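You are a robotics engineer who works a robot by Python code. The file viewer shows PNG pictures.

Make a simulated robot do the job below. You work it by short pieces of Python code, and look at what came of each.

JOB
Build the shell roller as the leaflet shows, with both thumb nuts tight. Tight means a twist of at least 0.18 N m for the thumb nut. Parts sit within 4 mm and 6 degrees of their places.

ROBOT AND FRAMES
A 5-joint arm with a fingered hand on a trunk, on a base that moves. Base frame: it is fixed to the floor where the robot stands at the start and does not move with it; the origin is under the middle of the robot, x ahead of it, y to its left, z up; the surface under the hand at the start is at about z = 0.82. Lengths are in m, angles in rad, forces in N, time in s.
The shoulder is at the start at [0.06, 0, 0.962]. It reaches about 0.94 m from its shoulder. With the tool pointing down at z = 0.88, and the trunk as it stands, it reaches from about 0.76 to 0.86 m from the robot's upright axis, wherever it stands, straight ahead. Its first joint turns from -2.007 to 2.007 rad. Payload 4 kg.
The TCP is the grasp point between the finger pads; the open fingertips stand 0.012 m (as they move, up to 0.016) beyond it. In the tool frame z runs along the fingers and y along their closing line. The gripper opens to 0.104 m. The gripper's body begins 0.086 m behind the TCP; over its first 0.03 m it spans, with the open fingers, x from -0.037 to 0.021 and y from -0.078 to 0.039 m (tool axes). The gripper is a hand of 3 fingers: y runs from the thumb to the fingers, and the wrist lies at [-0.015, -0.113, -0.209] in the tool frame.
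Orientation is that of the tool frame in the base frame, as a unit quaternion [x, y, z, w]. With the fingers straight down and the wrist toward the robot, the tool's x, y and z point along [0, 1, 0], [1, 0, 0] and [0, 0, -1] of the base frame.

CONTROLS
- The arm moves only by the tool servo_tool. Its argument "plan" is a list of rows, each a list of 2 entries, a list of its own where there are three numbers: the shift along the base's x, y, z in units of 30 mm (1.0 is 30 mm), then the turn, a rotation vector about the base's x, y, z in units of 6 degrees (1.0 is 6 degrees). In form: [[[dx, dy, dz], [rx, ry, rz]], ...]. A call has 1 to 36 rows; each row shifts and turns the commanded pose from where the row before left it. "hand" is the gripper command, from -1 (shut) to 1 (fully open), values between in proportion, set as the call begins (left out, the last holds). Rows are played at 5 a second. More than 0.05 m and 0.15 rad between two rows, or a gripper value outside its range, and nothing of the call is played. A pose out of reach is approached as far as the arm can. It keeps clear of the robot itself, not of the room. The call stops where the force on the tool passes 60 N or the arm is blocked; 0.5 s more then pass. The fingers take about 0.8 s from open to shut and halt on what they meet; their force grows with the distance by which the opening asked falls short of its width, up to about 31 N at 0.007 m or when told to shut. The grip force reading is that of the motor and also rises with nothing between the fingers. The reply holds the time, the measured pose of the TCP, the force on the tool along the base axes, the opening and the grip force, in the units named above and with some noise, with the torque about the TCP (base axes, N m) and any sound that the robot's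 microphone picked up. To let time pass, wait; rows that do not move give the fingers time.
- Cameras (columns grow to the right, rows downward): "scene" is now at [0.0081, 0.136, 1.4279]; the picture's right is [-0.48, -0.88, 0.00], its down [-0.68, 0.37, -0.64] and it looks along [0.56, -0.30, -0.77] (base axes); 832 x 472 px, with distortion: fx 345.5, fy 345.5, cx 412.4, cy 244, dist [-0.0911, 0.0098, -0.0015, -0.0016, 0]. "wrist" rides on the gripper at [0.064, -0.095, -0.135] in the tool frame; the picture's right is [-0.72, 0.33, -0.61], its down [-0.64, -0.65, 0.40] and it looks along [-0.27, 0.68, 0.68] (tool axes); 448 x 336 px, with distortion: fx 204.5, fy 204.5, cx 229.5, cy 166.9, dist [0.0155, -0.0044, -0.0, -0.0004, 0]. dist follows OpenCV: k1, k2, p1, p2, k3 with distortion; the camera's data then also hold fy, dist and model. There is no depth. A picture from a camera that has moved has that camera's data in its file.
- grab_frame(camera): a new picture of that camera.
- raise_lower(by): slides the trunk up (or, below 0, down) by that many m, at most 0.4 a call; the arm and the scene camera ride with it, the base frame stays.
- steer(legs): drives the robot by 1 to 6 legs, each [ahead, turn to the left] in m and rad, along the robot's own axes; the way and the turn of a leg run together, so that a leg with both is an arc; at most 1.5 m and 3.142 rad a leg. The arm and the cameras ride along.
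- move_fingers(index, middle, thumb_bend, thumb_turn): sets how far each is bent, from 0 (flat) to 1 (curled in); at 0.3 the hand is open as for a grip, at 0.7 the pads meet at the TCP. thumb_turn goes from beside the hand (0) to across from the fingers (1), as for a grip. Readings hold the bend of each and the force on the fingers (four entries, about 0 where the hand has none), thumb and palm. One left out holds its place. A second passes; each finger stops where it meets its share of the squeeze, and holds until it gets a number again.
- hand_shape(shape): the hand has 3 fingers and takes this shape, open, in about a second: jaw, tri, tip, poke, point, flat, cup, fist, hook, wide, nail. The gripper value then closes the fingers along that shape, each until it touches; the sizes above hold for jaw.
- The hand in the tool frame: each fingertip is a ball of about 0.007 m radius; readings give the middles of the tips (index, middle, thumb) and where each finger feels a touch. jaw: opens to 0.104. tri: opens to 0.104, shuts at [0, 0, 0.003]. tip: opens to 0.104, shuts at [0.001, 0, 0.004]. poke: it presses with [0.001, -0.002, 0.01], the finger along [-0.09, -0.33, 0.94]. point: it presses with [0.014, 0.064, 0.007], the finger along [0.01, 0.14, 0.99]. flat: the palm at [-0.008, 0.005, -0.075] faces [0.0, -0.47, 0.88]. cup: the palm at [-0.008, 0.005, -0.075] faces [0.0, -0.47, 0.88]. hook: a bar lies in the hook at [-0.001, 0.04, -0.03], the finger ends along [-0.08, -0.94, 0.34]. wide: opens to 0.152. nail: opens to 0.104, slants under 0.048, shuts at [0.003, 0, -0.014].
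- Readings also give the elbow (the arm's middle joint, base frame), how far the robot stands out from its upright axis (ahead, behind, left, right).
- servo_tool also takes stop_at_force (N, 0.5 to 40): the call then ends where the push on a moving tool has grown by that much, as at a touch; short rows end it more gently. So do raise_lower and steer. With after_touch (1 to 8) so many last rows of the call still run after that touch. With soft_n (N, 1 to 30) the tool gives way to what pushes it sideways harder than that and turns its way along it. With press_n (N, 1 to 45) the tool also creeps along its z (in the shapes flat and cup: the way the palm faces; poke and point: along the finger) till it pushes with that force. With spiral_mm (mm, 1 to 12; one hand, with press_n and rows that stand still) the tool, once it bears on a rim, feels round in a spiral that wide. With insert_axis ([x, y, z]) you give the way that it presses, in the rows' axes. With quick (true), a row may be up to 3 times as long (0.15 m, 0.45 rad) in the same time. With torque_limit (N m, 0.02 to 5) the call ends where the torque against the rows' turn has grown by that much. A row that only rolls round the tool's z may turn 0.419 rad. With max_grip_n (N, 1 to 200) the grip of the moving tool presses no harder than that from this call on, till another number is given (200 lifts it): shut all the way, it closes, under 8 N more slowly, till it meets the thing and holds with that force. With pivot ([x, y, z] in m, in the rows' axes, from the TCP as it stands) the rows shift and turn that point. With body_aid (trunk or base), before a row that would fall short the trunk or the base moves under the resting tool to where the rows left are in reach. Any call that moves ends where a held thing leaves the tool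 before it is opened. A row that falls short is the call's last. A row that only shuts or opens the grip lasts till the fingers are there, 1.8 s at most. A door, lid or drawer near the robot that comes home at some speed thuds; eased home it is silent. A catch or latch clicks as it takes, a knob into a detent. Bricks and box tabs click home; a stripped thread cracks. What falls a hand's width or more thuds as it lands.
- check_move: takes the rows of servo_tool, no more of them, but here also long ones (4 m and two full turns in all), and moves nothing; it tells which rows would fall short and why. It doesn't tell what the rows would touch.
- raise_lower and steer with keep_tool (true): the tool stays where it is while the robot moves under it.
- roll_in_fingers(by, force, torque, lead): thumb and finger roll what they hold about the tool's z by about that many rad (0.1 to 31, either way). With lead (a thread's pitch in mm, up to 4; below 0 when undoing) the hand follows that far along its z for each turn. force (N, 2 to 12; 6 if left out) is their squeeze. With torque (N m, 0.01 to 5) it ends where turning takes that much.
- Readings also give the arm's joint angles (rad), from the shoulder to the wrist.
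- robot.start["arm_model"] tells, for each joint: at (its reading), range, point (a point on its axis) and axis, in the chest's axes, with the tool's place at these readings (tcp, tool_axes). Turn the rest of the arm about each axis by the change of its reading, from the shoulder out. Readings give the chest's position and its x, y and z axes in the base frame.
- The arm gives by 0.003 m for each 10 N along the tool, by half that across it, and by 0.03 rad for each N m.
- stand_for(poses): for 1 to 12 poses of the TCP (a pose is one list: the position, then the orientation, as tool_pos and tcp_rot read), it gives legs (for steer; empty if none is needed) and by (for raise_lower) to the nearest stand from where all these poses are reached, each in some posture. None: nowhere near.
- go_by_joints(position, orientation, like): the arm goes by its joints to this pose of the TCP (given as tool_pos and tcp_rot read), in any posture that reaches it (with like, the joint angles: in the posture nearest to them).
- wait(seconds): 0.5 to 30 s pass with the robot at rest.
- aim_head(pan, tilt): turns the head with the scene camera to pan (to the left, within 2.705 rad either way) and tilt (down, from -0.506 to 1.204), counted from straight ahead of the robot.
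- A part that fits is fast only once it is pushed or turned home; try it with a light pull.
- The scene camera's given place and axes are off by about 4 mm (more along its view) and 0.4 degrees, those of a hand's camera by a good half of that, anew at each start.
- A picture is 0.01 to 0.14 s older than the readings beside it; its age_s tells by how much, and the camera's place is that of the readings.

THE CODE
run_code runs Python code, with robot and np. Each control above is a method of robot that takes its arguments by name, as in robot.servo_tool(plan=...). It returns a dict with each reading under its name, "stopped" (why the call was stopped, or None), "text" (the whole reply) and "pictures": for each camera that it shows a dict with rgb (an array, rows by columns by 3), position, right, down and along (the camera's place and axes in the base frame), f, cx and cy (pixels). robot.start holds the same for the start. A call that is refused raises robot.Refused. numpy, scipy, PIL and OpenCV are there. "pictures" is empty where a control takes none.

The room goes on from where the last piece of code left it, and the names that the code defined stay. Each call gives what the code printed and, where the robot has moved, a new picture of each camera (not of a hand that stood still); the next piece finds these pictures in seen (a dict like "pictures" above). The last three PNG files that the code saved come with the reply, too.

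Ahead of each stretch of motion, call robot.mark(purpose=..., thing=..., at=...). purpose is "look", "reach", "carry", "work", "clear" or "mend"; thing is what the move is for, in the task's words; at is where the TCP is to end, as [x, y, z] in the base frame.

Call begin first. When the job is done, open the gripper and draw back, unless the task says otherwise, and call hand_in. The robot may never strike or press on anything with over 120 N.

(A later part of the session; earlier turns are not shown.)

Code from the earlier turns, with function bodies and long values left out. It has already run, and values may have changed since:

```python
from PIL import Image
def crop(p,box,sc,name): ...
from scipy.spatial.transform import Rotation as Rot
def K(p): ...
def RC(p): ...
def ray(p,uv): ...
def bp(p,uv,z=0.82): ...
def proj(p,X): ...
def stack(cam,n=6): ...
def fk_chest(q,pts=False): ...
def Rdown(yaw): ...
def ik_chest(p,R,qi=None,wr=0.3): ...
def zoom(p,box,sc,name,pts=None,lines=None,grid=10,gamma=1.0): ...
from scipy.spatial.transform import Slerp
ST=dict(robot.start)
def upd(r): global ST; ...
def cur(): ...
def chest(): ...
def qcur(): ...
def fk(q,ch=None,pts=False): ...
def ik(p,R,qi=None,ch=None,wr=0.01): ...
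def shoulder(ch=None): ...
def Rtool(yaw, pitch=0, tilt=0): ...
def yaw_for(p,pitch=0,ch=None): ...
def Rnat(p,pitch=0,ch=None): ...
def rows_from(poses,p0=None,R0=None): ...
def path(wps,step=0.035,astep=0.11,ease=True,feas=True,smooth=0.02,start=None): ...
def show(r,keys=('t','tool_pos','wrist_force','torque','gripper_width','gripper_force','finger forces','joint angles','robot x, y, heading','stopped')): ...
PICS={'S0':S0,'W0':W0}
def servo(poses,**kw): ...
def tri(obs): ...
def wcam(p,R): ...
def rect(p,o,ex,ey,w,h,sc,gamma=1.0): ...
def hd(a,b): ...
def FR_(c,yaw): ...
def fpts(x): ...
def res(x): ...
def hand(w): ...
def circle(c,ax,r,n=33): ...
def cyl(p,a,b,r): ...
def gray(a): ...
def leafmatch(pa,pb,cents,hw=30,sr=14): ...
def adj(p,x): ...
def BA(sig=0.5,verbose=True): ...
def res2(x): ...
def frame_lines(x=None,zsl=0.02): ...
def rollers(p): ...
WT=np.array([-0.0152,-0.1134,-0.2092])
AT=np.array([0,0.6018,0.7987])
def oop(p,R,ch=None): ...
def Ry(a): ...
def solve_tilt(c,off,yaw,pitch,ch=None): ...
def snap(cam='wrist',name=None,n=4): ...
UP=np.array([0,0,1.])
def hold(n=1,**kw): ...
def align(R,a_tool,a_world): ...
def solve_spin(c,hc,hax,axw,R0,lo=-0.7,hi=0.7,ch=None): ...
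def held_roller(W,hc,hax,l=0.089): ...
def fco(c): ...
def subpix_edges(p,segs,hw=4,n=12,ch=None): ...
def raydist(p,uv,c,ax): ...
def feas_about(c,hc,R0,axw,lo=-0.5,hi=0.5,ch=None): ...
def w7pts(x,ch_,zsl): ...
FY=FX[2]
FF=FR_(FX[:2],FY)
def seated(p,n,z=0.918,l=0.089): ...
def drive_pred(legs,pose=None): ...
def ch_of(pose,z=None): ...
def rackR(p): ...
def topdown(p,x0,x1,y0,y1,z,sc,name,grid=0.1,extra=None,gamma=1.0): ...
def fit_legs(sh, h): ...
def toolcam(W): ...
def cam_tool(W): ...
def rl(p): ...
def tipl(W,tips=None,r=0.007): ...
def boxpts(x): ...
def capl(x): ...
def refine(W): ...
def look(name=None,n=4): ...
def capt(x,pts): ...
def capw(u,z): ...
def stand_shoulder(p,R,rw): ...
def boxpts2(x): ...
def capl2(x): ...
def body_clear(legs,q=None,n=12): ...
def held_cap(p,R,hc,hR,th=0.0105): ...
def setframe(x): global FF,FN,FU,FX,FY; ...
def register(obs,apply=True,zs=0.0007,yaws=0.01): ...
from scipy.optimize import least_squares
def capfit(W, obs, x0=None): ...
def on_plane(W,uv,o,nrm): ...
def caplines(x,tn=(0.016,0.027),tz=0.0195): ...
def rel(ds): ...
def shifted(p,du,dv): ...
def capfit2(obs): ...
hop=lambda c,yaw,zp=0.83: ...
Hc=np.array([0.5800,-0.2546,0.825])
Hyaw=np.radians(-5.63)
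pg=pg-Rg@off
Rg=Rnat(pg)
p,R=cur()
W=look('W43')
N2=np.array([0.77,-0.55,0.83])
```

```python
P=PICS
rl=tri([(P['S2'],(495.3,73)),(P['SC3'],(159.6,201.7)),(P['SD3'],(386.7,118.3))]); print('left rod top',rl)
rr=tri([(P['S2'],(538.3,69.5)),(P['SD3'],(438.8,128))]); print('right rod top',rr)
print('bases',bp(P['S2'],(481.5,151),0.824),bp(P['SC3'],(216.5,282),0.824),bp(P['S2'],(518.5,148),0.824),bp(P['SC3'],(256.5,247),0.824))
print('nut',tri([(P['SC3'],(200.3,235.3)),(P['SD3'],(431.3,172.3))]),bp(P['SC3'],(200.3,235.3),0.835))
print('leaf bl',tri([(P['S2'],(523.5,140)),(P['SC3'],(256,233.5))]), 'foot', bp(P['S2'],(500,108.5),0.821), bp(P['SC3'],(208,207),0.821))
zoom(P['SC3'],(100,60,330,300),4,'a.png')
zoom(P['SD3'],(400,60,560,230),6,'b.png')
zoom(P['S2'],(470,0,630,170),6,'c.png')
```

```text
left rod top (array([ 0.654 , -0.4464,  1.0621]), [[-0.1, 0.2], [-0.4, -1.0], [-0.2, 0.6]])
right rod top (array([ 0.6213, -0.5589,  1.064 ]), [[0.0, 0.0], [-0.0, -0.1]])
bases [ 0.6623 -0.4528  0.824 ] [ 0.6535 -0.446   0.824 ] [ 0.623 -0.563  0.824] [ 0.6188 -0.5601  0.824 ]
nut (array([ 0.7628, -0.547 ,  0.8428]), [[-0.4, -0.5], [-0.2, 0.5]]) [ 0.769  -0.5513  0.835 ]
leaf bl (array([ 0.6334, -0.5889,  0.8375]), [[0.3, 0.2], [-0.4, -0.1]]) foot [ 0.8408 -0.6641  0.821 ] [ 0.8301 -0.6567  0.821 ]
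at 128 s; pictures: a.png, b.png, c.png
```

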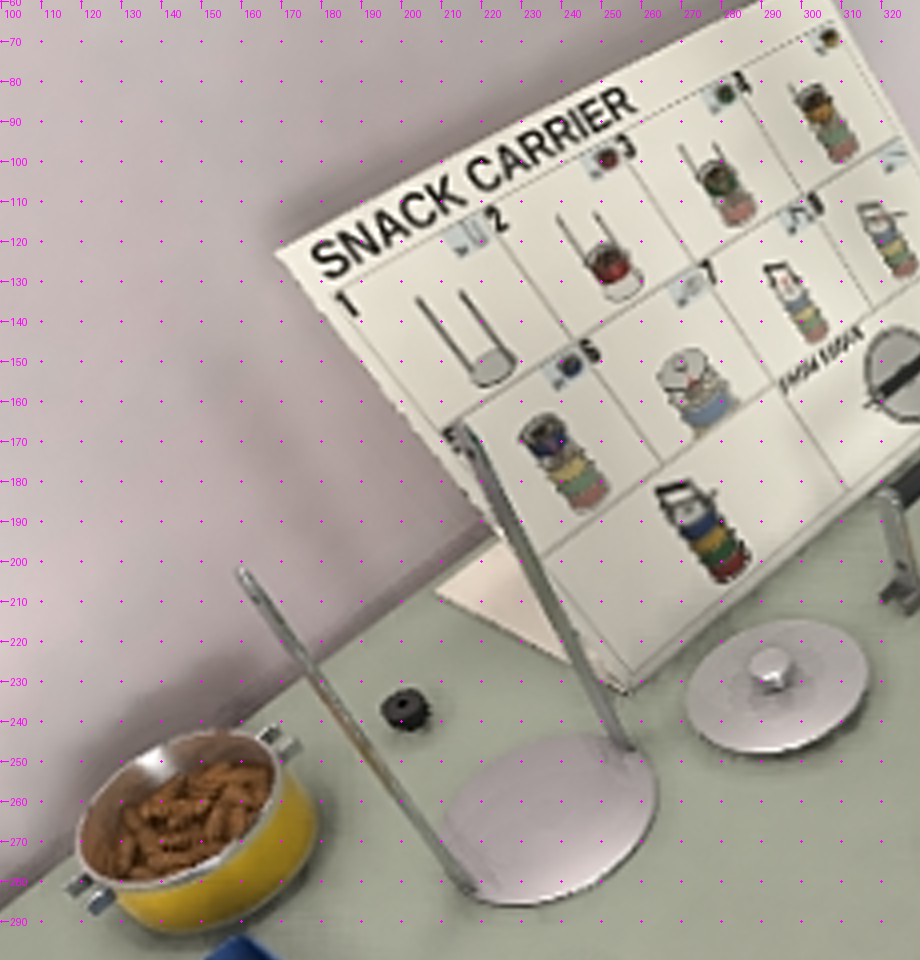

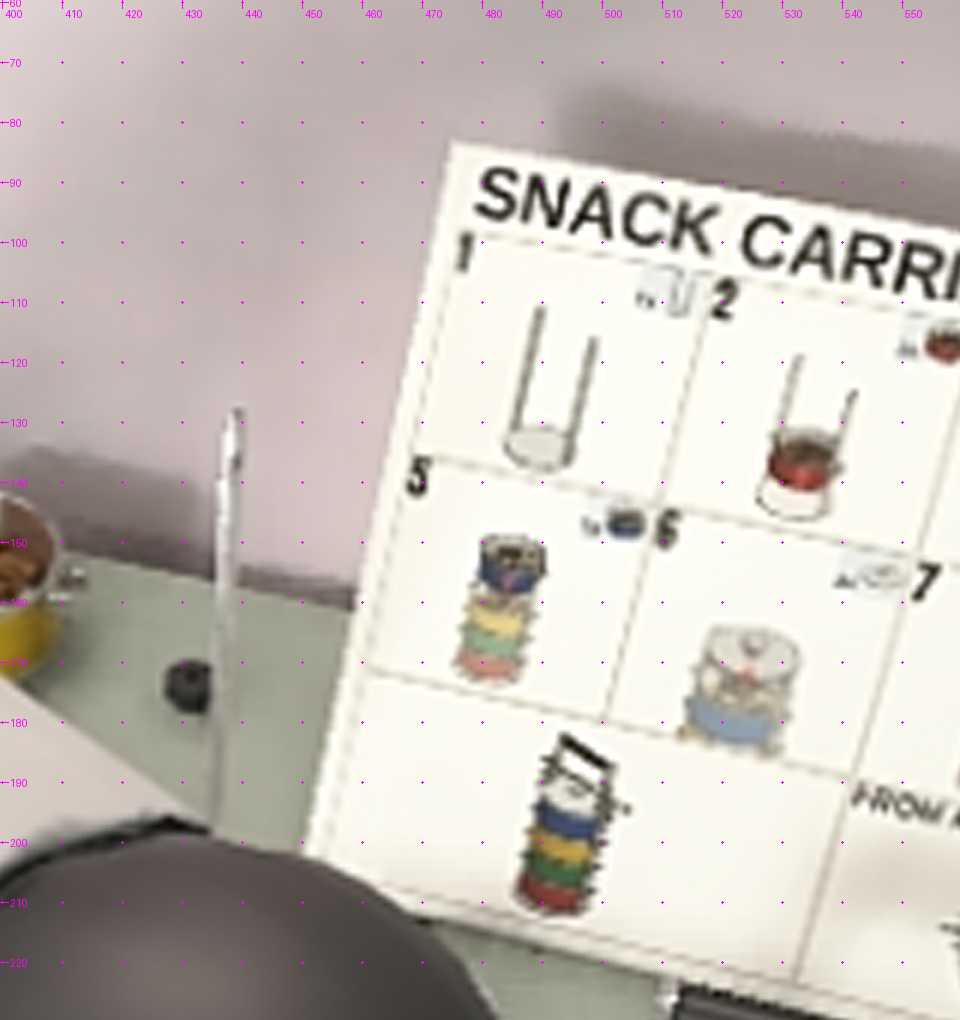

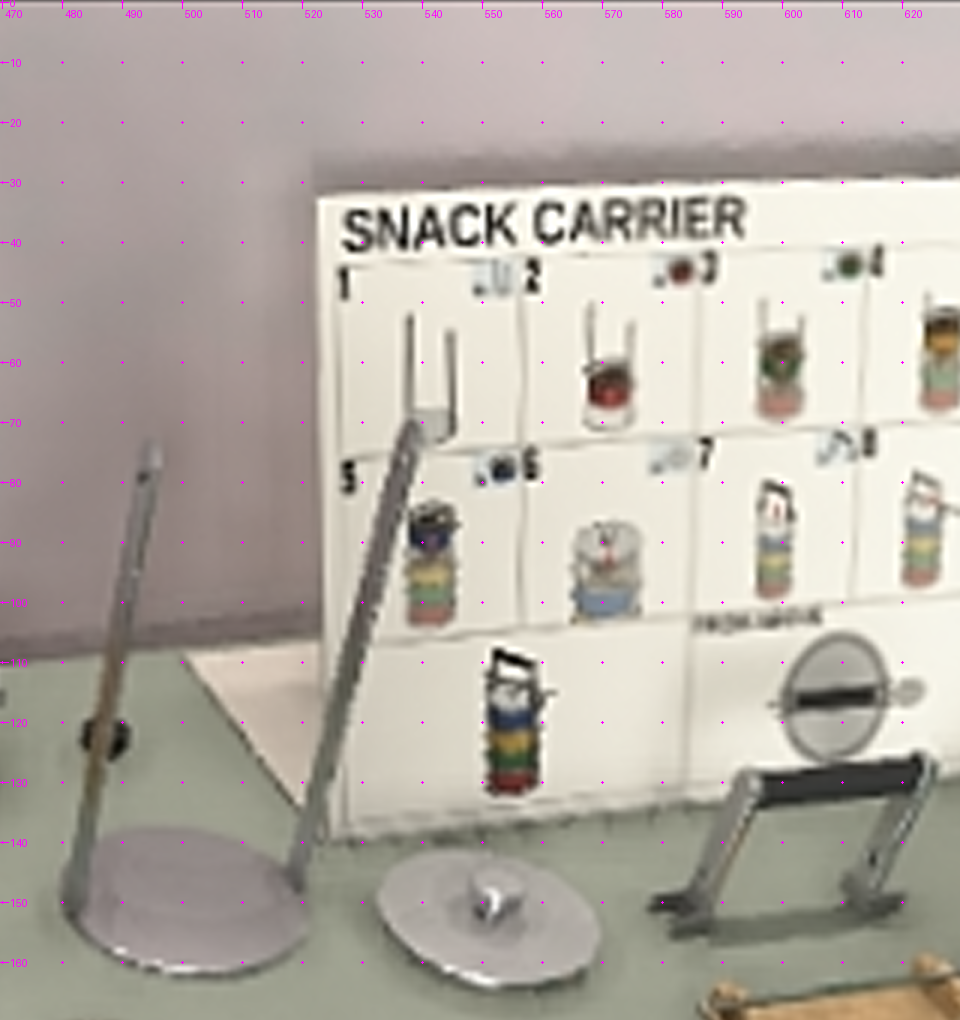

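```python
print('leaf tl',tri([(P['S2'],(522.3,32.5)),(P['SC3'],(168.5,123)),(P['SD3'],(474.5,83.3))]))
print({k:robot.start[k] for k in ['stands out','robot x, y, heading']})
S=snap('scene','SD7',n=6)
print('leg foot',bp(S,(364,412),0),bp(S,(371,405),0),bp(S,(355,406),0))
def joints_xyz(p,R):
    w=p+R@WT; return w
p,R=cur(); w=p+R@WT; e=np.array(ST['elbow']); a=(w-shoulder()); a[2]=0; a/=np.linalg.norm(a); lat=np.cross(UP,a)
def armlines(w,e,lat,R,p):
    f=(w-e)/np.linalg.norm(w-e)
    L=[np.array([e,w]),np.array([w,w+R@AT*0.12])]
    L+=[circle(w-f*d,f,0.035) for d in (0,0.05,0.1,0.15)]+[circle(w+R@AT*d,R@AT,0.03) for d in (0.04,0.08)]
    return L
zoom(S,(250,110,450,290),5,'a.png',lines=armlines(w,e,lat,R,p))
zoom(S,(290,290,450,450),6,'b.png',gamma=0.7)
# a stored picture with the arm seen from behind
for k in ['S0','S2','SB4','SC1','SC3','SD1','SD2']:
    print(k,'tool' in P[k] and np.round(P[k]['tool'][0],3))
Image.fromarray(np.clip(P['SC3']['rgb'],0,255).astype(np.uint8)).save('c.png')
```

```text
leaf tl (array([ 0.7822, -0.6374,  1.091 ]), [[-0.2, 0.7], [-0.5, -1.3], [-0.3, 0.3]])
{'stands out': [0.652, 0.286, 0.326, 0.389], 'robot x, y, heading': [0.0, -0.0025, 0.002]}
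leg foot [ 0.3394 -0.3343  0.    ] [ 0.3685 -0.358   0.    ] [ 0.3594 -0.295   0.    ]
S0 False
S2 False
SB4 [0.638 0.092 0.902]
SC1 [ 0.3   -0.663  1.017]
SC3 [ 0.332 -0.752  0.889]
SD1 [ 0.298 -0.332  1.063]
SD2 [ 0.459 -0.193  0.995]
at 128 s; pictures: a.png, b.png, c.png
```

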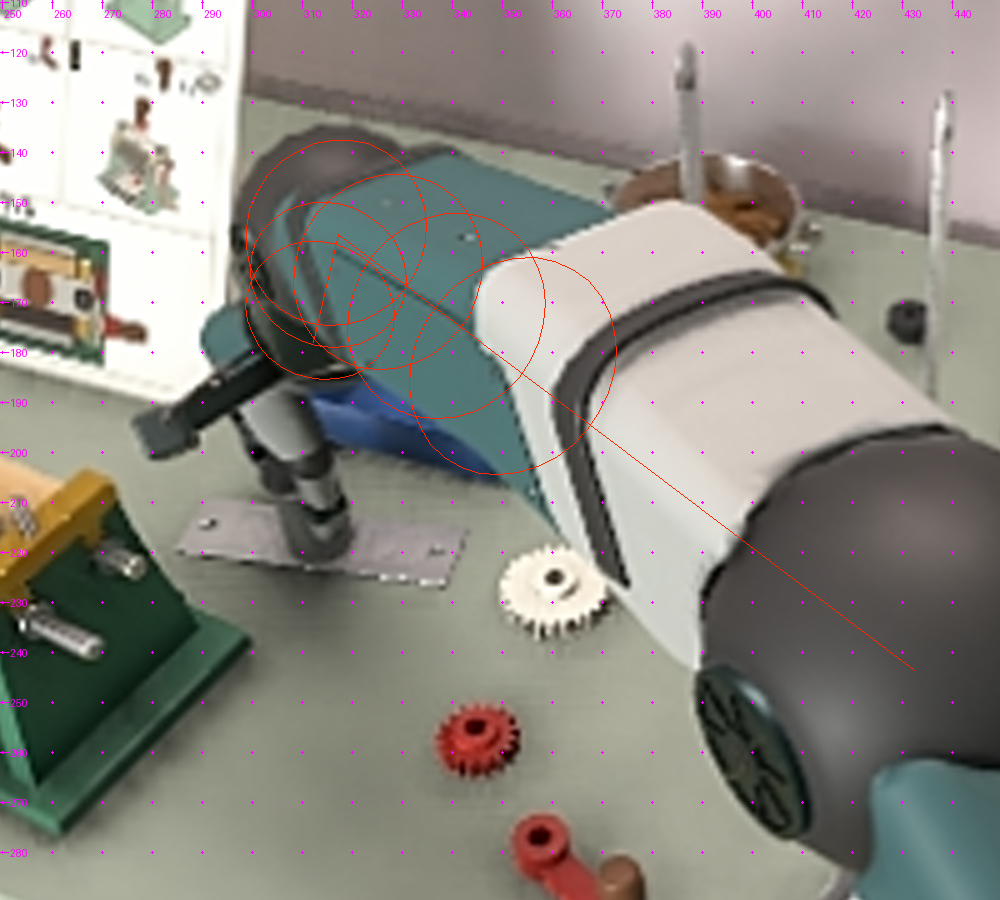

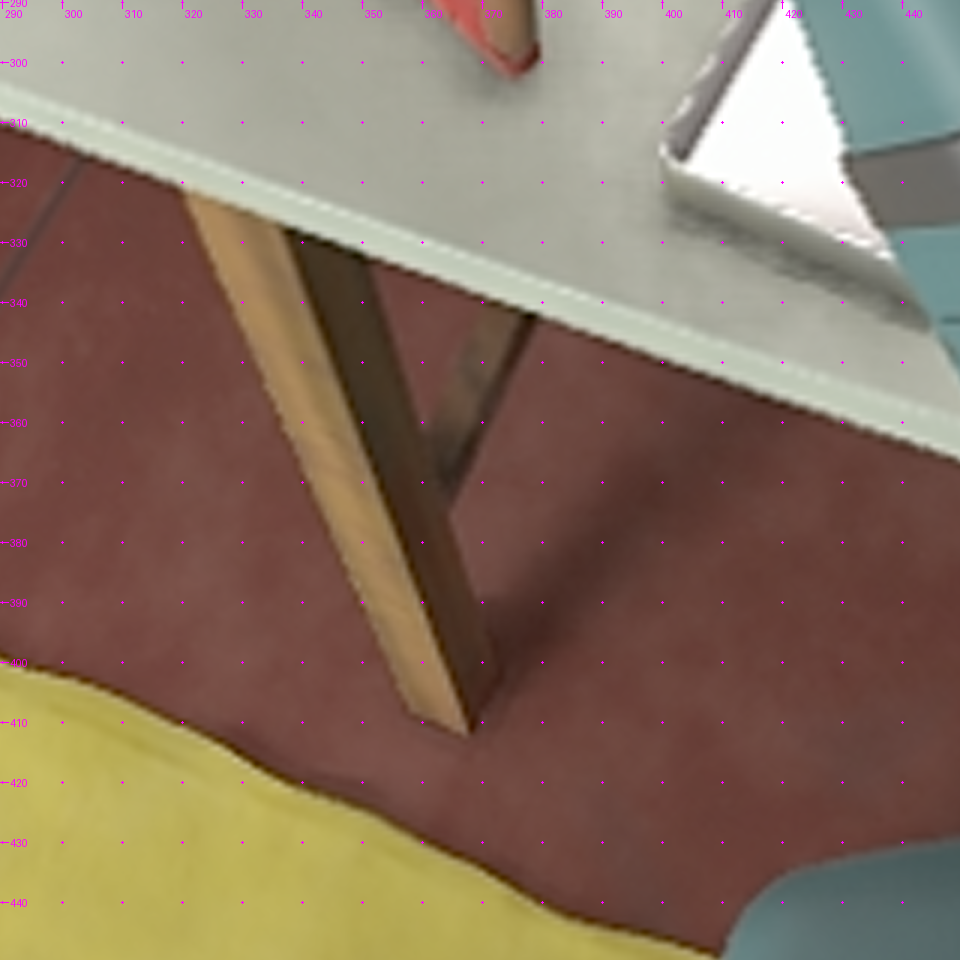

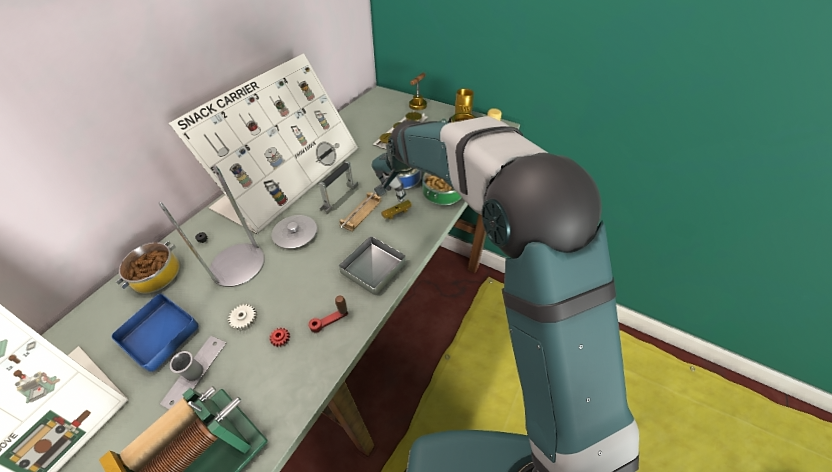

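```python
p,R=cur()
hcH=R.T@(Hc-p); hRH=R.T@Rot.from_rotvec([0,0,Hyaw]).as_matrix()   # hopper frame: x normal, y left, z up
sh=shoulder(); d=(p-sh); d[2]=0; d/=np.linalg.norm(d)
pt=np.r_[sh[:2]+d[:2]*0.55,1.06]; Rt=Rnat(pt)
robot.mark(purpose='carry',thing='hopper',at=FF(0,0,0.985).tolist())
ps=[(p,R)]*2+path([(p+UP*0.13,R),(np.r_[sh[:2]+d[:2]*0.69,1.05],Rt),(pt,Rt)],step=0.028,smooth=0.035)
print(len(ps),path.worst)
r=servo(ps)
print(ST['touch'],ST['fingertips'])
W=look('W44'); p,R=cur()
def held_hop(p,R,hc=None,hR=None):
    hc=hcH if hc is None else hc; hR=hRH if hR is None else hR
    return [p+(hc+L@hR.T)@R.T for L in hoploc]
hoploc=[circle(np.array([0,0,0.047]),UP,0.0165),circle(np.zeros(3),UP,0.0165),circle(np.array([0,0.0614,0]),UP,0.0035),circle(np.array([0,-0.0614,0]),UP,0.0035),np.array([[a*0.021,b*0.072,0] for a,b in [(-1,-1),(1,-1),(1,1),(-1,1),(-1,-1)]])]
zoom(W,(120,120,320,320),5,'a.png',lines=held_hop(p,R))
```

```text
17 [np.float64(2.6079090311052185e-07), np.float64(0.0030925514633687767)]
t: 131.9 | tool_pos: [0.4248, -0.3846, 1.0591] | wrist_force: [0.5, -0.4, -2.2] | torque: [0.0, -0.01, -0.01] | gripper_width: 0.0268 | gripper_force: 20.1 | finger forces: [11.5, 7.1, 0.1, 0.0, 18.5, 0.1] | joint angles: [-0.752, 0.12, 0.0, 1.634, 0.0, 0.742, 0.002] | robot x, y, heading: [-0.0547, -0.7349, -0.08] | stopped: None
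  err [-2.1843 -2.6122 -0.9   ] [ 0.1051 -0.0482 -0.285 ]
[[0.0045, 0.0143, 0.004], [-0.0088, 0.0152, 0.0042], [0.0007, -0.0193, 0.0029]] [[0.007, 0.0189, 0.0044], [-0.011, 0.0193, 0.0041], [-0.0006, -0.0243, 0.0032]]
at 132 s; pictures: scene, wrist, a.png
```

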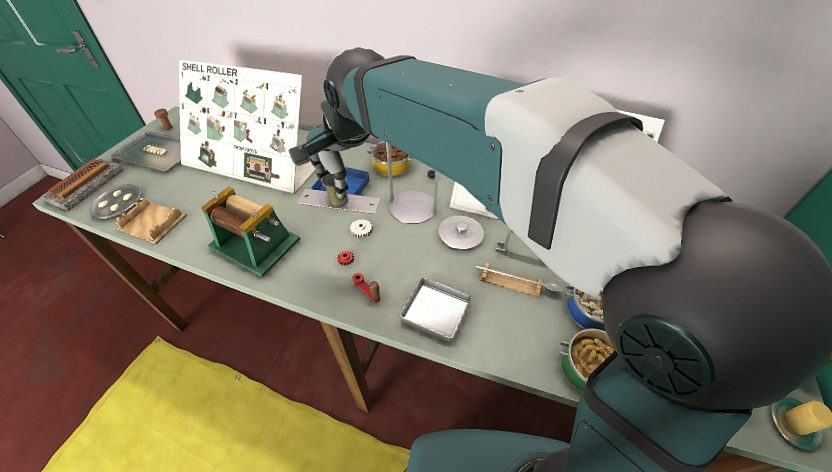

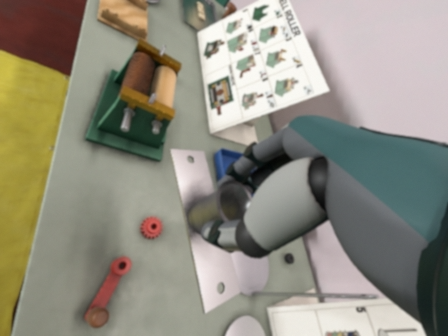

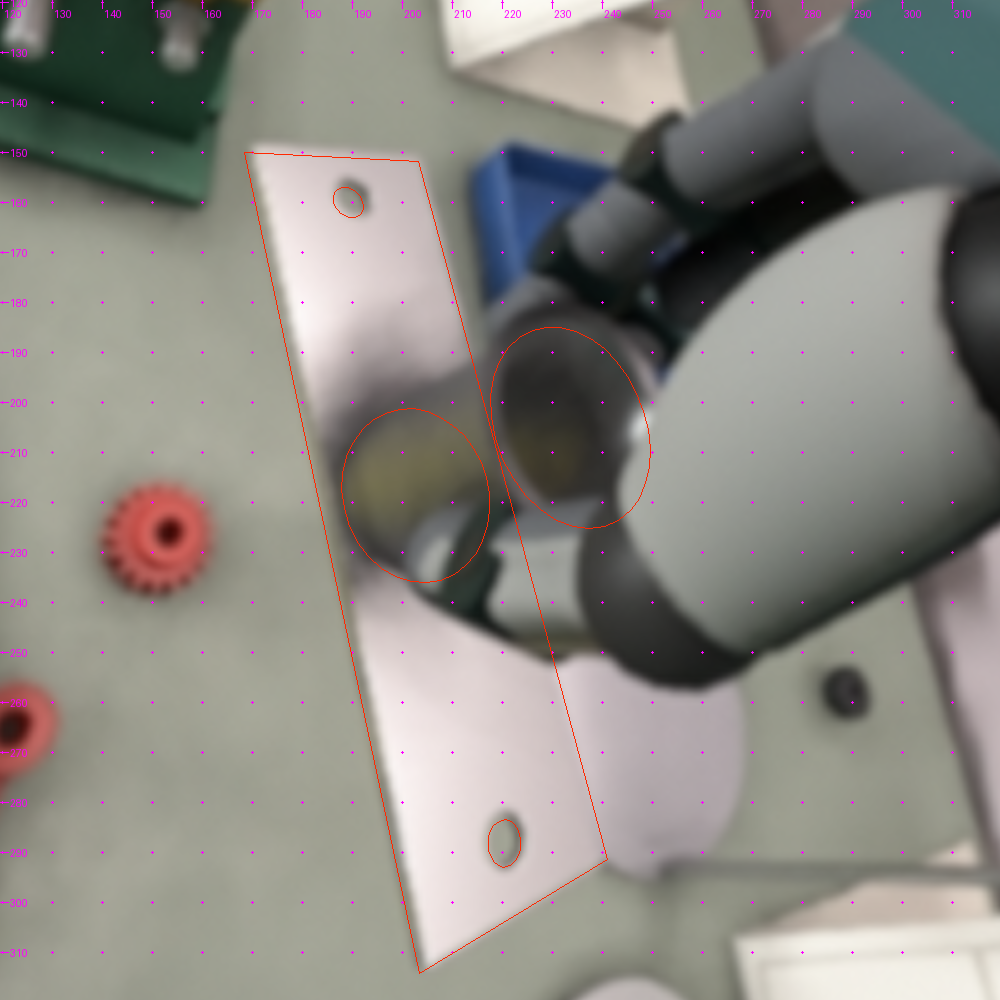

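```python
S=snap('scene','SD8',n=8)
Rtar=Rot.from_rotvec([0,0,FY]).as_matrix()@hRH.T
ptar=FF(0,0,0.97)-Rtar@hcH
print(np.degrees(FY),ptar)
for rw in (0.40,0.42,0.44):
    sh,az=stand_shoulder(ptar,Rtar,rw)
    for h in (1.25,1.29,1.35):
        legs=fit_legs(sh,h); bc=body_clear(legs,qcur()); pose=drive_pred(legs)
        print(rw,h,np.round(sh,3),round(np.degrees(az),1),np.round(legs,3).tolist(),np.round(pose,3),np.round(bc[:,:3].min(0),3))
```

```text
-24.44497343766285 [ 0.4828 -0.131   1.003 ]
0.4 1.25 [ 0.006 -0.322] 20.2 [[-0.13, 1.328], [0.443, 0.0]] [-0.013 -0.379  1.25 ] [0.055 0.081 0.026]
0.4 1.29 [ 0.006 -0.322] 20.2 [[-0.099, 1.368], [0.421, 0.0]] [-0.011 -0.38   1.29 ] [0.045 0.103 0.024]
0.4 1.35 [ 0.006 -0.322] 20.2 [[-0.055, 1.428], [0.391, 0.0]] [-0.007 -0.381  1.35 ] [0.028 0.135 0.021]
0.42 1.25 [-0.013 -0.329] 20.2 [[-0.157, 1.328], [0.45, 0.0]] [-0.032 -0.386  1.25 ] [0.061 0.061 0.046]
0.42 1.29 [-0.013 -0.329] 20.2 [[-0.127, 1.368], [0.429, 0.0]] [-0.03  -0.387  1.29 ] [0.053 0.082 0.044]
0.42 1.35 [-0.013 -0.329] 20.2 [[-0.083, 1.428], [0.4, 0.0]] [-0.026 -0.388  1.35 ] [0.038 0.113 0.041]
0.44 1.25 [-0.032 -0.336] 20.2 [[-0.184, 1.328], [0.458, 0.0]] [-0.051 -0.393  1.25 ] [0.065 0.041 0.066]
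0.44 1.29 [-0.032 -0.336] 20.2 [[-0.154, 1.368], [0.437, 0.0]] [-0.048 -0.394  1.29 ] [0.06  0.062 0.063]
0.44 1.35 [-0.032 -0.336] 20.2 [[-0.111, 1.428], [0.409, 0.0]] [-0.045 -0.395  1.35 ] [0.047 0.092 0.06 ]
at 132 s; pictures: none, as the robot has not moved
```

```python
sh,az=stand_shoulder(ptar,Rtar,0.42); legs=fit_legs(sh,1.29)
robot.mark(purpose='carry',thing='hopper',at=ptar.tolist())
r=upd(robot.steer(legs=legs)); show(r); print(shoulder(),sh)
print(r['text'][:300])
```

```text
t: 138.0 | tool_pos: [-0.3092, 0.1415, 1.0603] | wrist_force: [0.2, -0.4, -1.6] | torque: [0.01, 0.01, 0.02] | gripper_width: 0.0261 | gripper_force: 19.8 | finger forces: [13.7, 7.6, 0.1, 0.0, 18.3, 0.0] | joint angles: [-0.754, 0.124, 0.0, 1.627, 0.0, 0.749, -0.005] | robot x, y, heading: [-0.0435, -0.3884, 1.327] | stopped: None
[-0.0277 -0.3283  0.962 ] [-0.0131 -0.3293]
t: 138.0
tool_pos: [-0.3092, 0.1415, 1.0603]
tcp_rot: [-0.256, 0.967, 0.0, 0.002]
wrist_force: [0.2, -0.4, -1.6]
torque: [0.01, 0.01, 0.02]
gripper_width: 0.0261
gripper_force: 19.8
shape: jaw
bend: [0.61, 0.61, 0.57, 1.0]
finger forces: [13.7, 7.6, 0.1, 0.0, 18.3, 0.0]
fingertips: [[0.007, 0.0189,
at 138 s; pictures: scene, wrist
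```

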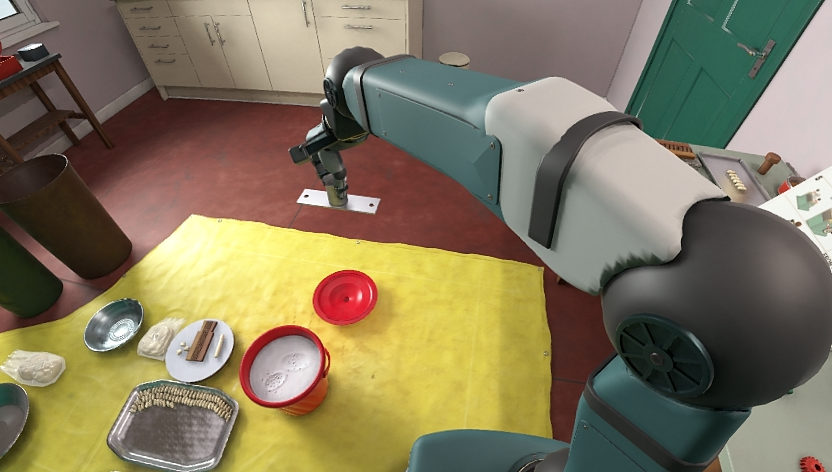

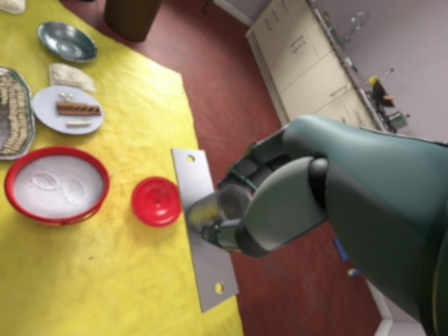

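```python
def arc_wps(pt,Rt,n=8,p0=None,R0=None,zmid=None):
    if p0 is None: p0,R0=cur()
    sh=shoulder(); pol=lambda p:(np.hypot(*(p-sh)[:2]),np.arctan2((p-sh)[1],(p-sh)[0]))
    r0,a0=pol(p0); r1,a1=pol(pt); Rz=lambda a:Rot.from_rotvec([0,0,a]).as_matrix()
    sl=Slerp([0,1],Rot.from_matrix(np.array([Rz(-a0)@R0,Rz(-a1)@Rt]))); out=[]
    for s in np.linspace(0,1,n+1)[1:]:
        a=a0+(a1-a0)*s; rr=r0+(r1-r0)*s; z=p0[2]+(pt[2]-p0[2])*s
        if zmid is not None: z=max(z,min(zmid,z+ (zmid-z)*min(1,3*np.sin(np.pi*s))))
        out.append((np.r_[sh[:2]+rr*np.array([np.cos(a),np.sin(a)]),z],Rz(a)@sl(s).as_matrix()))
    return out
pt=ptar+UP*0.028; Rt=Rnat(pt)
ps=path(arc_wps(pt,Rt,n=12,zmid=1.06),step=0.045,astep=0.13); print(len(ps),path.worst)
r=servo(ps)
W=look('W45'); p,R=cur()
zoom(W,(100,100,300,330),4.5,'a.png',lines=held_hop(p,R)+frame_lines())
```

```text
23 [np.float64(1.3737744106780783e-08), np.float64(0.00010368940327102362)]
t: 143.2 | tool_pos: [0.4816, -0.1304, 1.0313] | wrist_force: [0.4, -1.1, -1.7] | torque: [0.0, -0.02, -0.01] | gripper_width: 0.0262 | gripper_force: 19.8 | finger forces: [12.9, 7.8, 0.0, 0.0, 18.2, 0.1] | joint angles: [0.988, 0.131, 0.0, 1.7, 0.0, 0.667, -0.002] | robot x, y, heading: [-0.0435, -0.3884, 1.327] | stopped: None
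  err [-1.235   0.6003  0.29  ] [-0.0914  0.0668  0.1465]
at 143 s; pictures: scene, wrist, a.png
```

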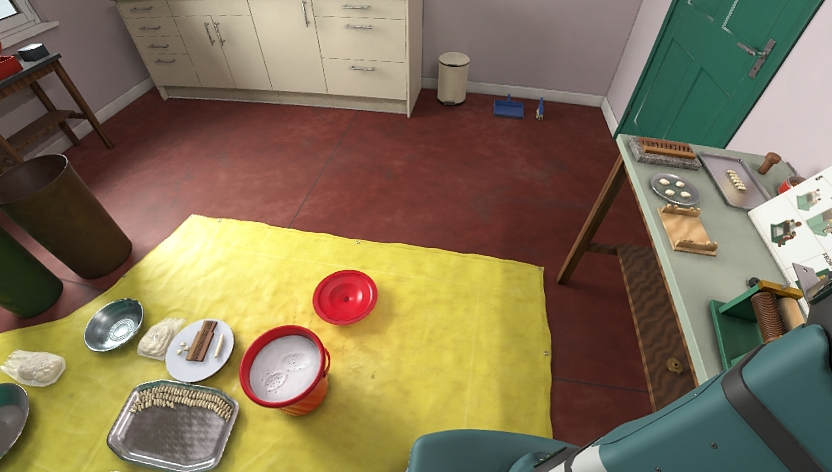

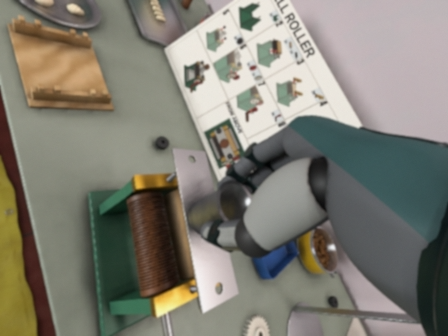

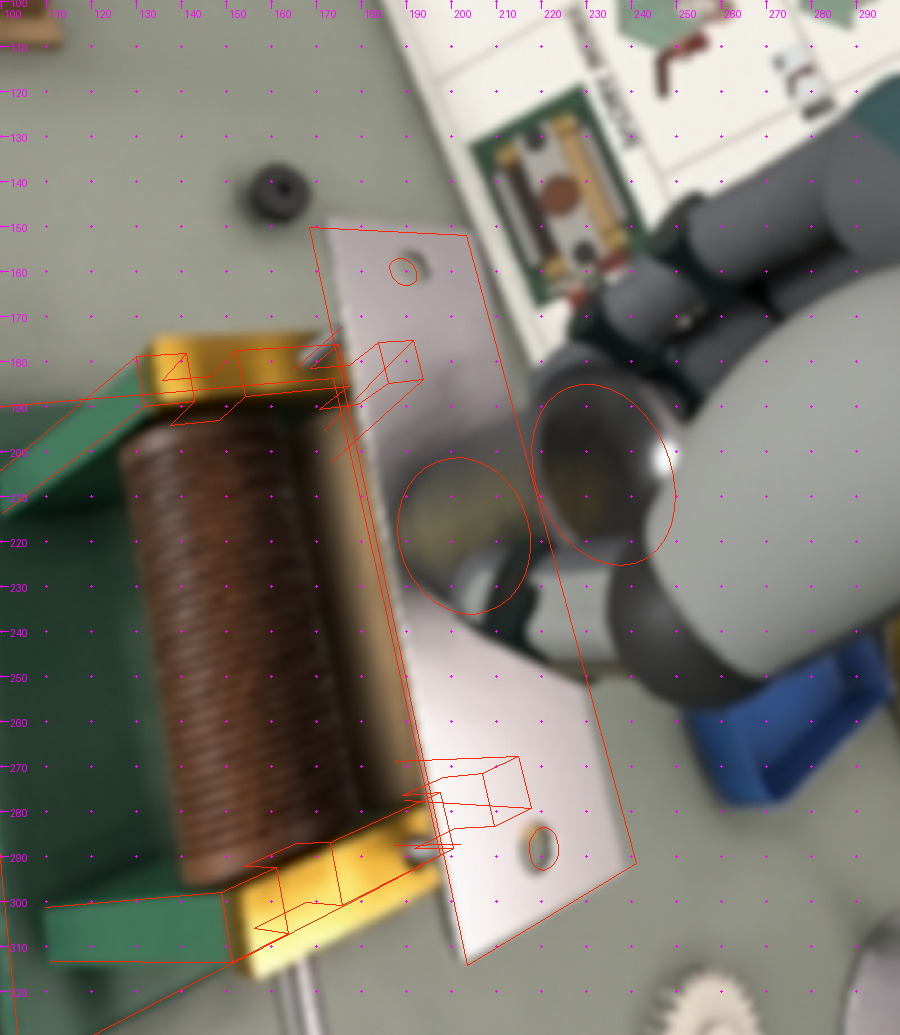

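```python
robot.mark(purpose='look',thing='hopper and studs',at=p.tolist())
r=upd(robot.aim_head(pan=-1.15,tilt=0.75)); show(r)
S=snap('scene','SE1',n=10); W=look('W45',n=8); p,R=cur()
uv=proj(S,FF(0,0,0.96)[None])[0].astype(int)
zoom(S,(uv[0]-50,uv[1]-40,uv[0]+50,uv[1]+60),10,'a.png',lines=held_hop(p,R)+frame_lines(),gamma=0.8)
zoom(W,(120,135,220,215),10,'b.png',gamma=0.8)
zoom(W,(140,250,250,330),9,'c.png',gamma=0.8)
```

```text
t: 145.1 | tool_pos: [0.4817, -0.1306, 1.0312] | wrist_force: [-0.1, 0.0, -2.0] | torque: [0.03, 0.03, -0.01] | gripper_width: 0.0262 | gripper_force: 20.4 | finger forces: [12.8, 7.8, 0.0, 0.0, 18.2, 0.0] | joint angles: [0.988, 0.131, 0.0, 1.7, 0.0, 0.667, -0.002] | robot x, y, heading: [-0.0435, -0.3884, 1.327] | stopped: None
at 145 s; pictures: scene, wrist, a.png, b.png, c.png
```

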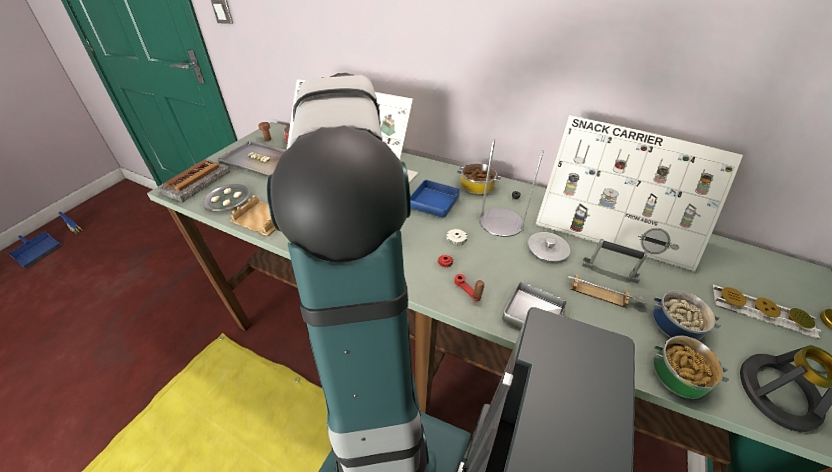

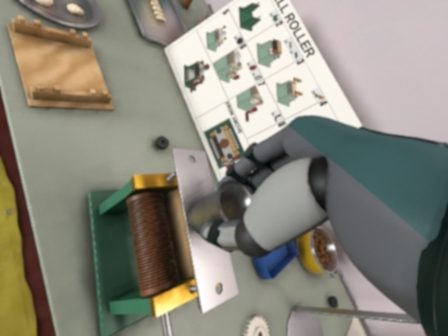

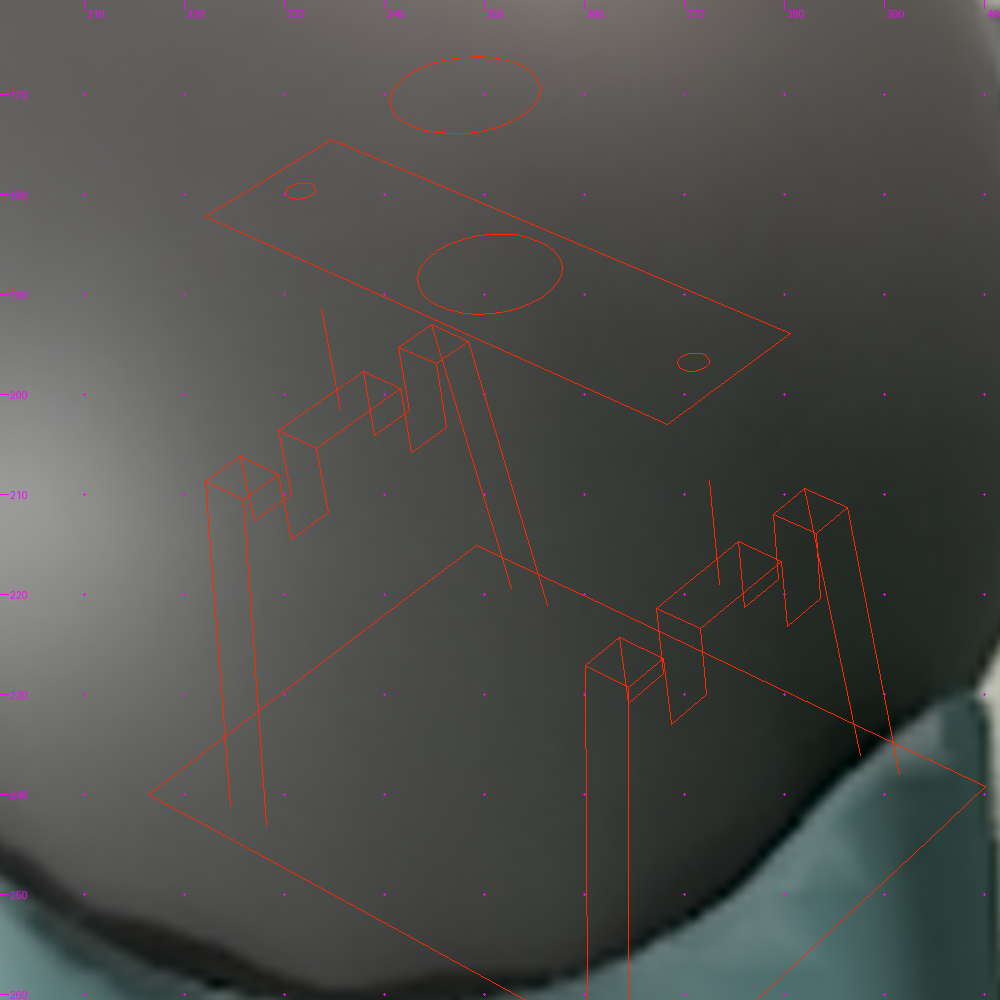

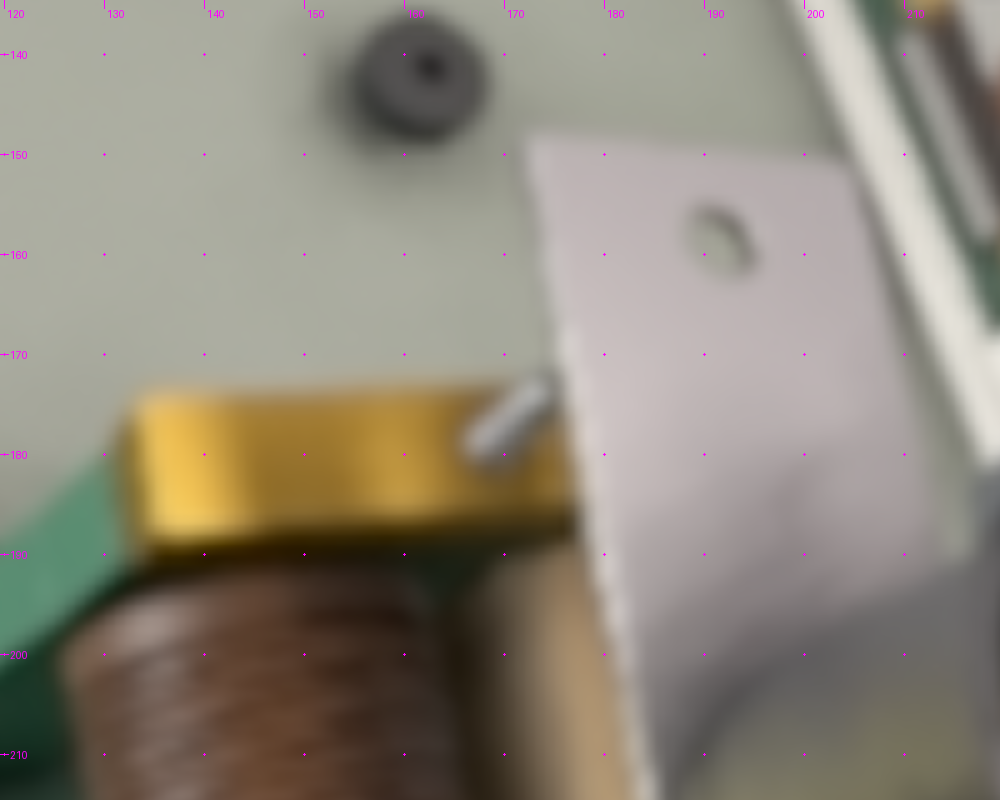

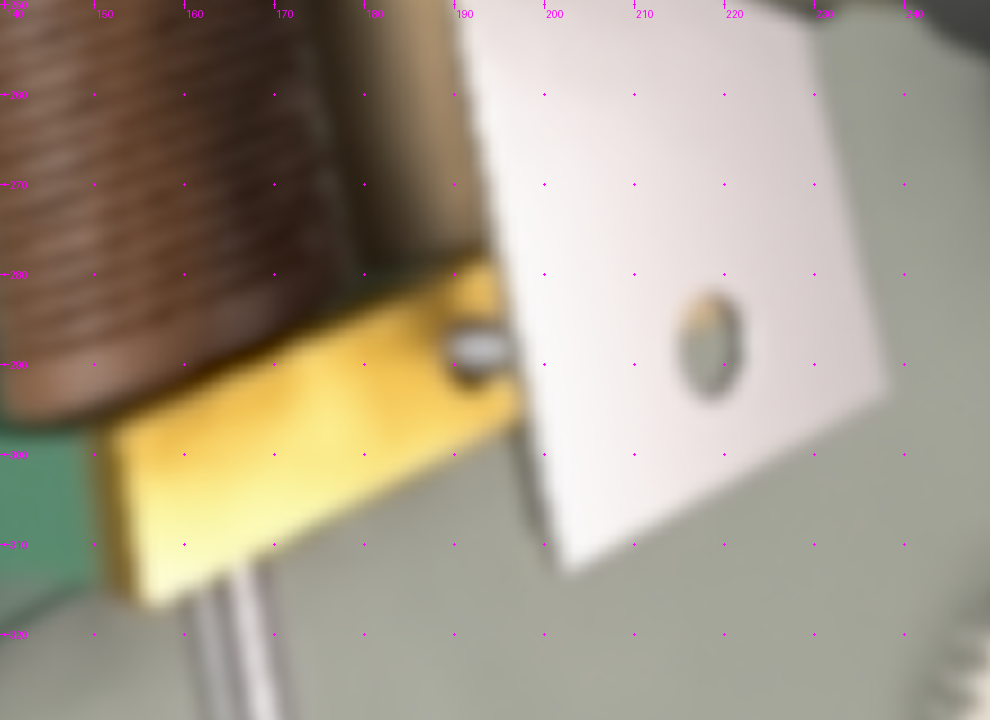

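```python
from scipy.ndimage import map_coordinates, gaussian_filter
def edge_pts(W,P3,T3,rng=3.0,minc=6):
    img=np.asarray(W['rgb'],float); out=[]
    for X,T in zip(P3,T3):
        u=proj(W,X[None])[0]; t=proj(W,(X+T*1e-3)[None])[0]-u; t/=np.linalg.norm(t); n=np.array([-t[1],t[0]])
        s=np.arange(-rng-1,rng+1.01,0.1)
        prof=np.mean([[map_coordinates(img[...,c],[(u[1]+s*n[1]+k*t[1]),(u[0]+s*n[0]+k*t[0])],order=3,mode='nearest',prefilter=False) for c in range(3)] for k in (-1,0,1)],0)
        g=np.linalg.norm(np.gradient(prof,0.1,axis=1),axis=0); g[np.abs(s)>rng]=0; i=g.argmax()
        out.append((u+s[i]*n,n,g[i] if abs(s[i])<rng-0.05 else 0))
    return out
def hop_samples(hw=0.021,hl_=0.072,hr=0.0038):
    S_=[]
    for y in list(np.linspace(-0.066,-0.03,6))+list(np.linspace(0.03,0.066,6)): S_.append(((-hw,y,0),(0,1,0)))
    for y in list(np.linspace(-0.066,-0.045,5))+list(np.linspace(0.045,0.066,5)): S_.append(((hw,y,0),(0,1,0)))
    for s in (-1,1):
        for x in np.linspace(-0.016,0.016,6): S_.append(((x,s*hl_,0),(1,0,0)))
    return np.array([a for a,b in S_]),np.array([b for a,b in S_],float)
def fit_hop(W,hc,hR,holes,dims=(0.021,0.072),fitdims=False):
    p,R=W['tool']
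    for it in range(3):
        L,T=hop_samples(*dims); E=edge_pts(W,p+(hc+L@hR.T)@R.T,T@hR.T@R.T)
        ok=np.array([e[2]>5 for e in E]); U=np.array([e[0] for e in E]); N=np.array([e[1] for e in E])
        def f(x):
            h2=hR@Rot.from_rotvec(x[3:6]).as_matrix(); c2=hc+x[:3]; d=np.array(dims)+x[6:8]
            L2,_=hop_samples(*d); e=((proj(W,p+(c2+L2@h2.T)@R.T)-U)*N).sum(1)[ok]/0.5
            hh=(proj(W,p+(c2+np.array([[0,0.0614,0],[0,-0.0614,0]])@h2.T)@R.T)-holes).ravel()/0.25
            pinch=(c2+h2[:,2]*0.029)-PINCH
            return np.r_[e,hh,pinch/0.0007,x[6:8]/(0.01 if fitdims else 1e-5),(x[:6]/1e-4 if fitdims else Rot.from_matrix(hRH0.T@h2).as_rotvec()/0.04)]
        r=least_squares(f,np.zeros(8),x_scale=0.001,loss='soft_l1')
        hc=hc+r.x[:3]; hR=hR@Rot.from_rotvec(r.x[3:6]).as_matrix(); dims=tuple(np.array(dims)+r.x[6:8])
    print('rms',np.std(r.fun[:ok.sum()])*0.5,'holes',np.round(r.fun[ok.sum():ok.sum()+4]*0.25,2),'dims',dims,'dc mm',np.round((hc-hcH0)*1e3,2),'dR',np.round(np.degrees(Rot.from_matrix(hRH0.T@hR).as_rotvec()),2),'sd',np.round(np.degrees(np.sqrt(np.diag(np.linalg.inv(r.jac.T@r.jac)))[3:6]),2))
    return hc,hR,dims
hcH0,hRH0=hcH.copy(),hRH.copy(); PINCH=hcH0+hRH0[:,2]*0.029
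_,_,HD=fit_hop(PICS['W43'],hcH0,hRH0,np.array([(189.3,159.8),(220.5,288.0)]),fitdims=True)
_=fit_hop(PICS['W43'],hcH0,hRH0,np.array([(189.3,159.8),(220.5,288.0)]),dims=HD)
hcH,hRH,_=fit_hop(W,hcH0,hRH0@Rot.from_rotvec([0,0,-0.035]).as_matrix(),np.array([(191.8,158.7),(218.6,288.0)]),dims=HD)
def cap_seated(u,z=0.945): return [np.array([FF(u+a*0.008,b*0.0404,z) for a,b in [(-1,-1),(1,-1),(1,1),(-1,1),(-1,-1)]])]+cyl(W,FF(u,0,z),FF(u,0,0.9641),0.003)
zoom(W,(80,135,260,335),5,'a.png',lines=held_hop(p,R)+cap_seated(0.0614)+cap_seated(-0.0614)+frame_lines())
zoom(W,(80,170,180,250),10,'b.png',gamma=0.6)
zoom(W,(80,260,180,336),10,'c.png',gamma=0.6)
```

```text
rms 0.1344348464864763 holes [ 0.07  0.07  0.15 -0.09] dims (np.float64(0.020123146239786192), np.float64(0.07254823200827515)) dc mm [ 0.05  0.24 -0.09] dR [ 0. -0. -0.] sd [0.01 0.01 0.01]
rms 0.11465132396968071 holes [ 0.11  0.01  0.12 -0.05] dims (np.float64(0.02012299590658146), np.float64(0.07254803438436445)) dc mm [-0.03  0.17 -0.1 ] dR [ 0.33 -0.1   0.18] sd [0.49 0.51 0.33]
rms 0.8560707334452514 holes [ 0.1   0.21 -0.13  0.12] dims (np.float64(0.020124302377585966), np.float64(0.07254802493741218)) dc mm [-0.24  0.64 -0.17] dR [ 2.08 -1.71 -1.2 ] sd [0.7  0.84 0.43]
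at 145 s; pictures: a.png, b.png, c.png
```

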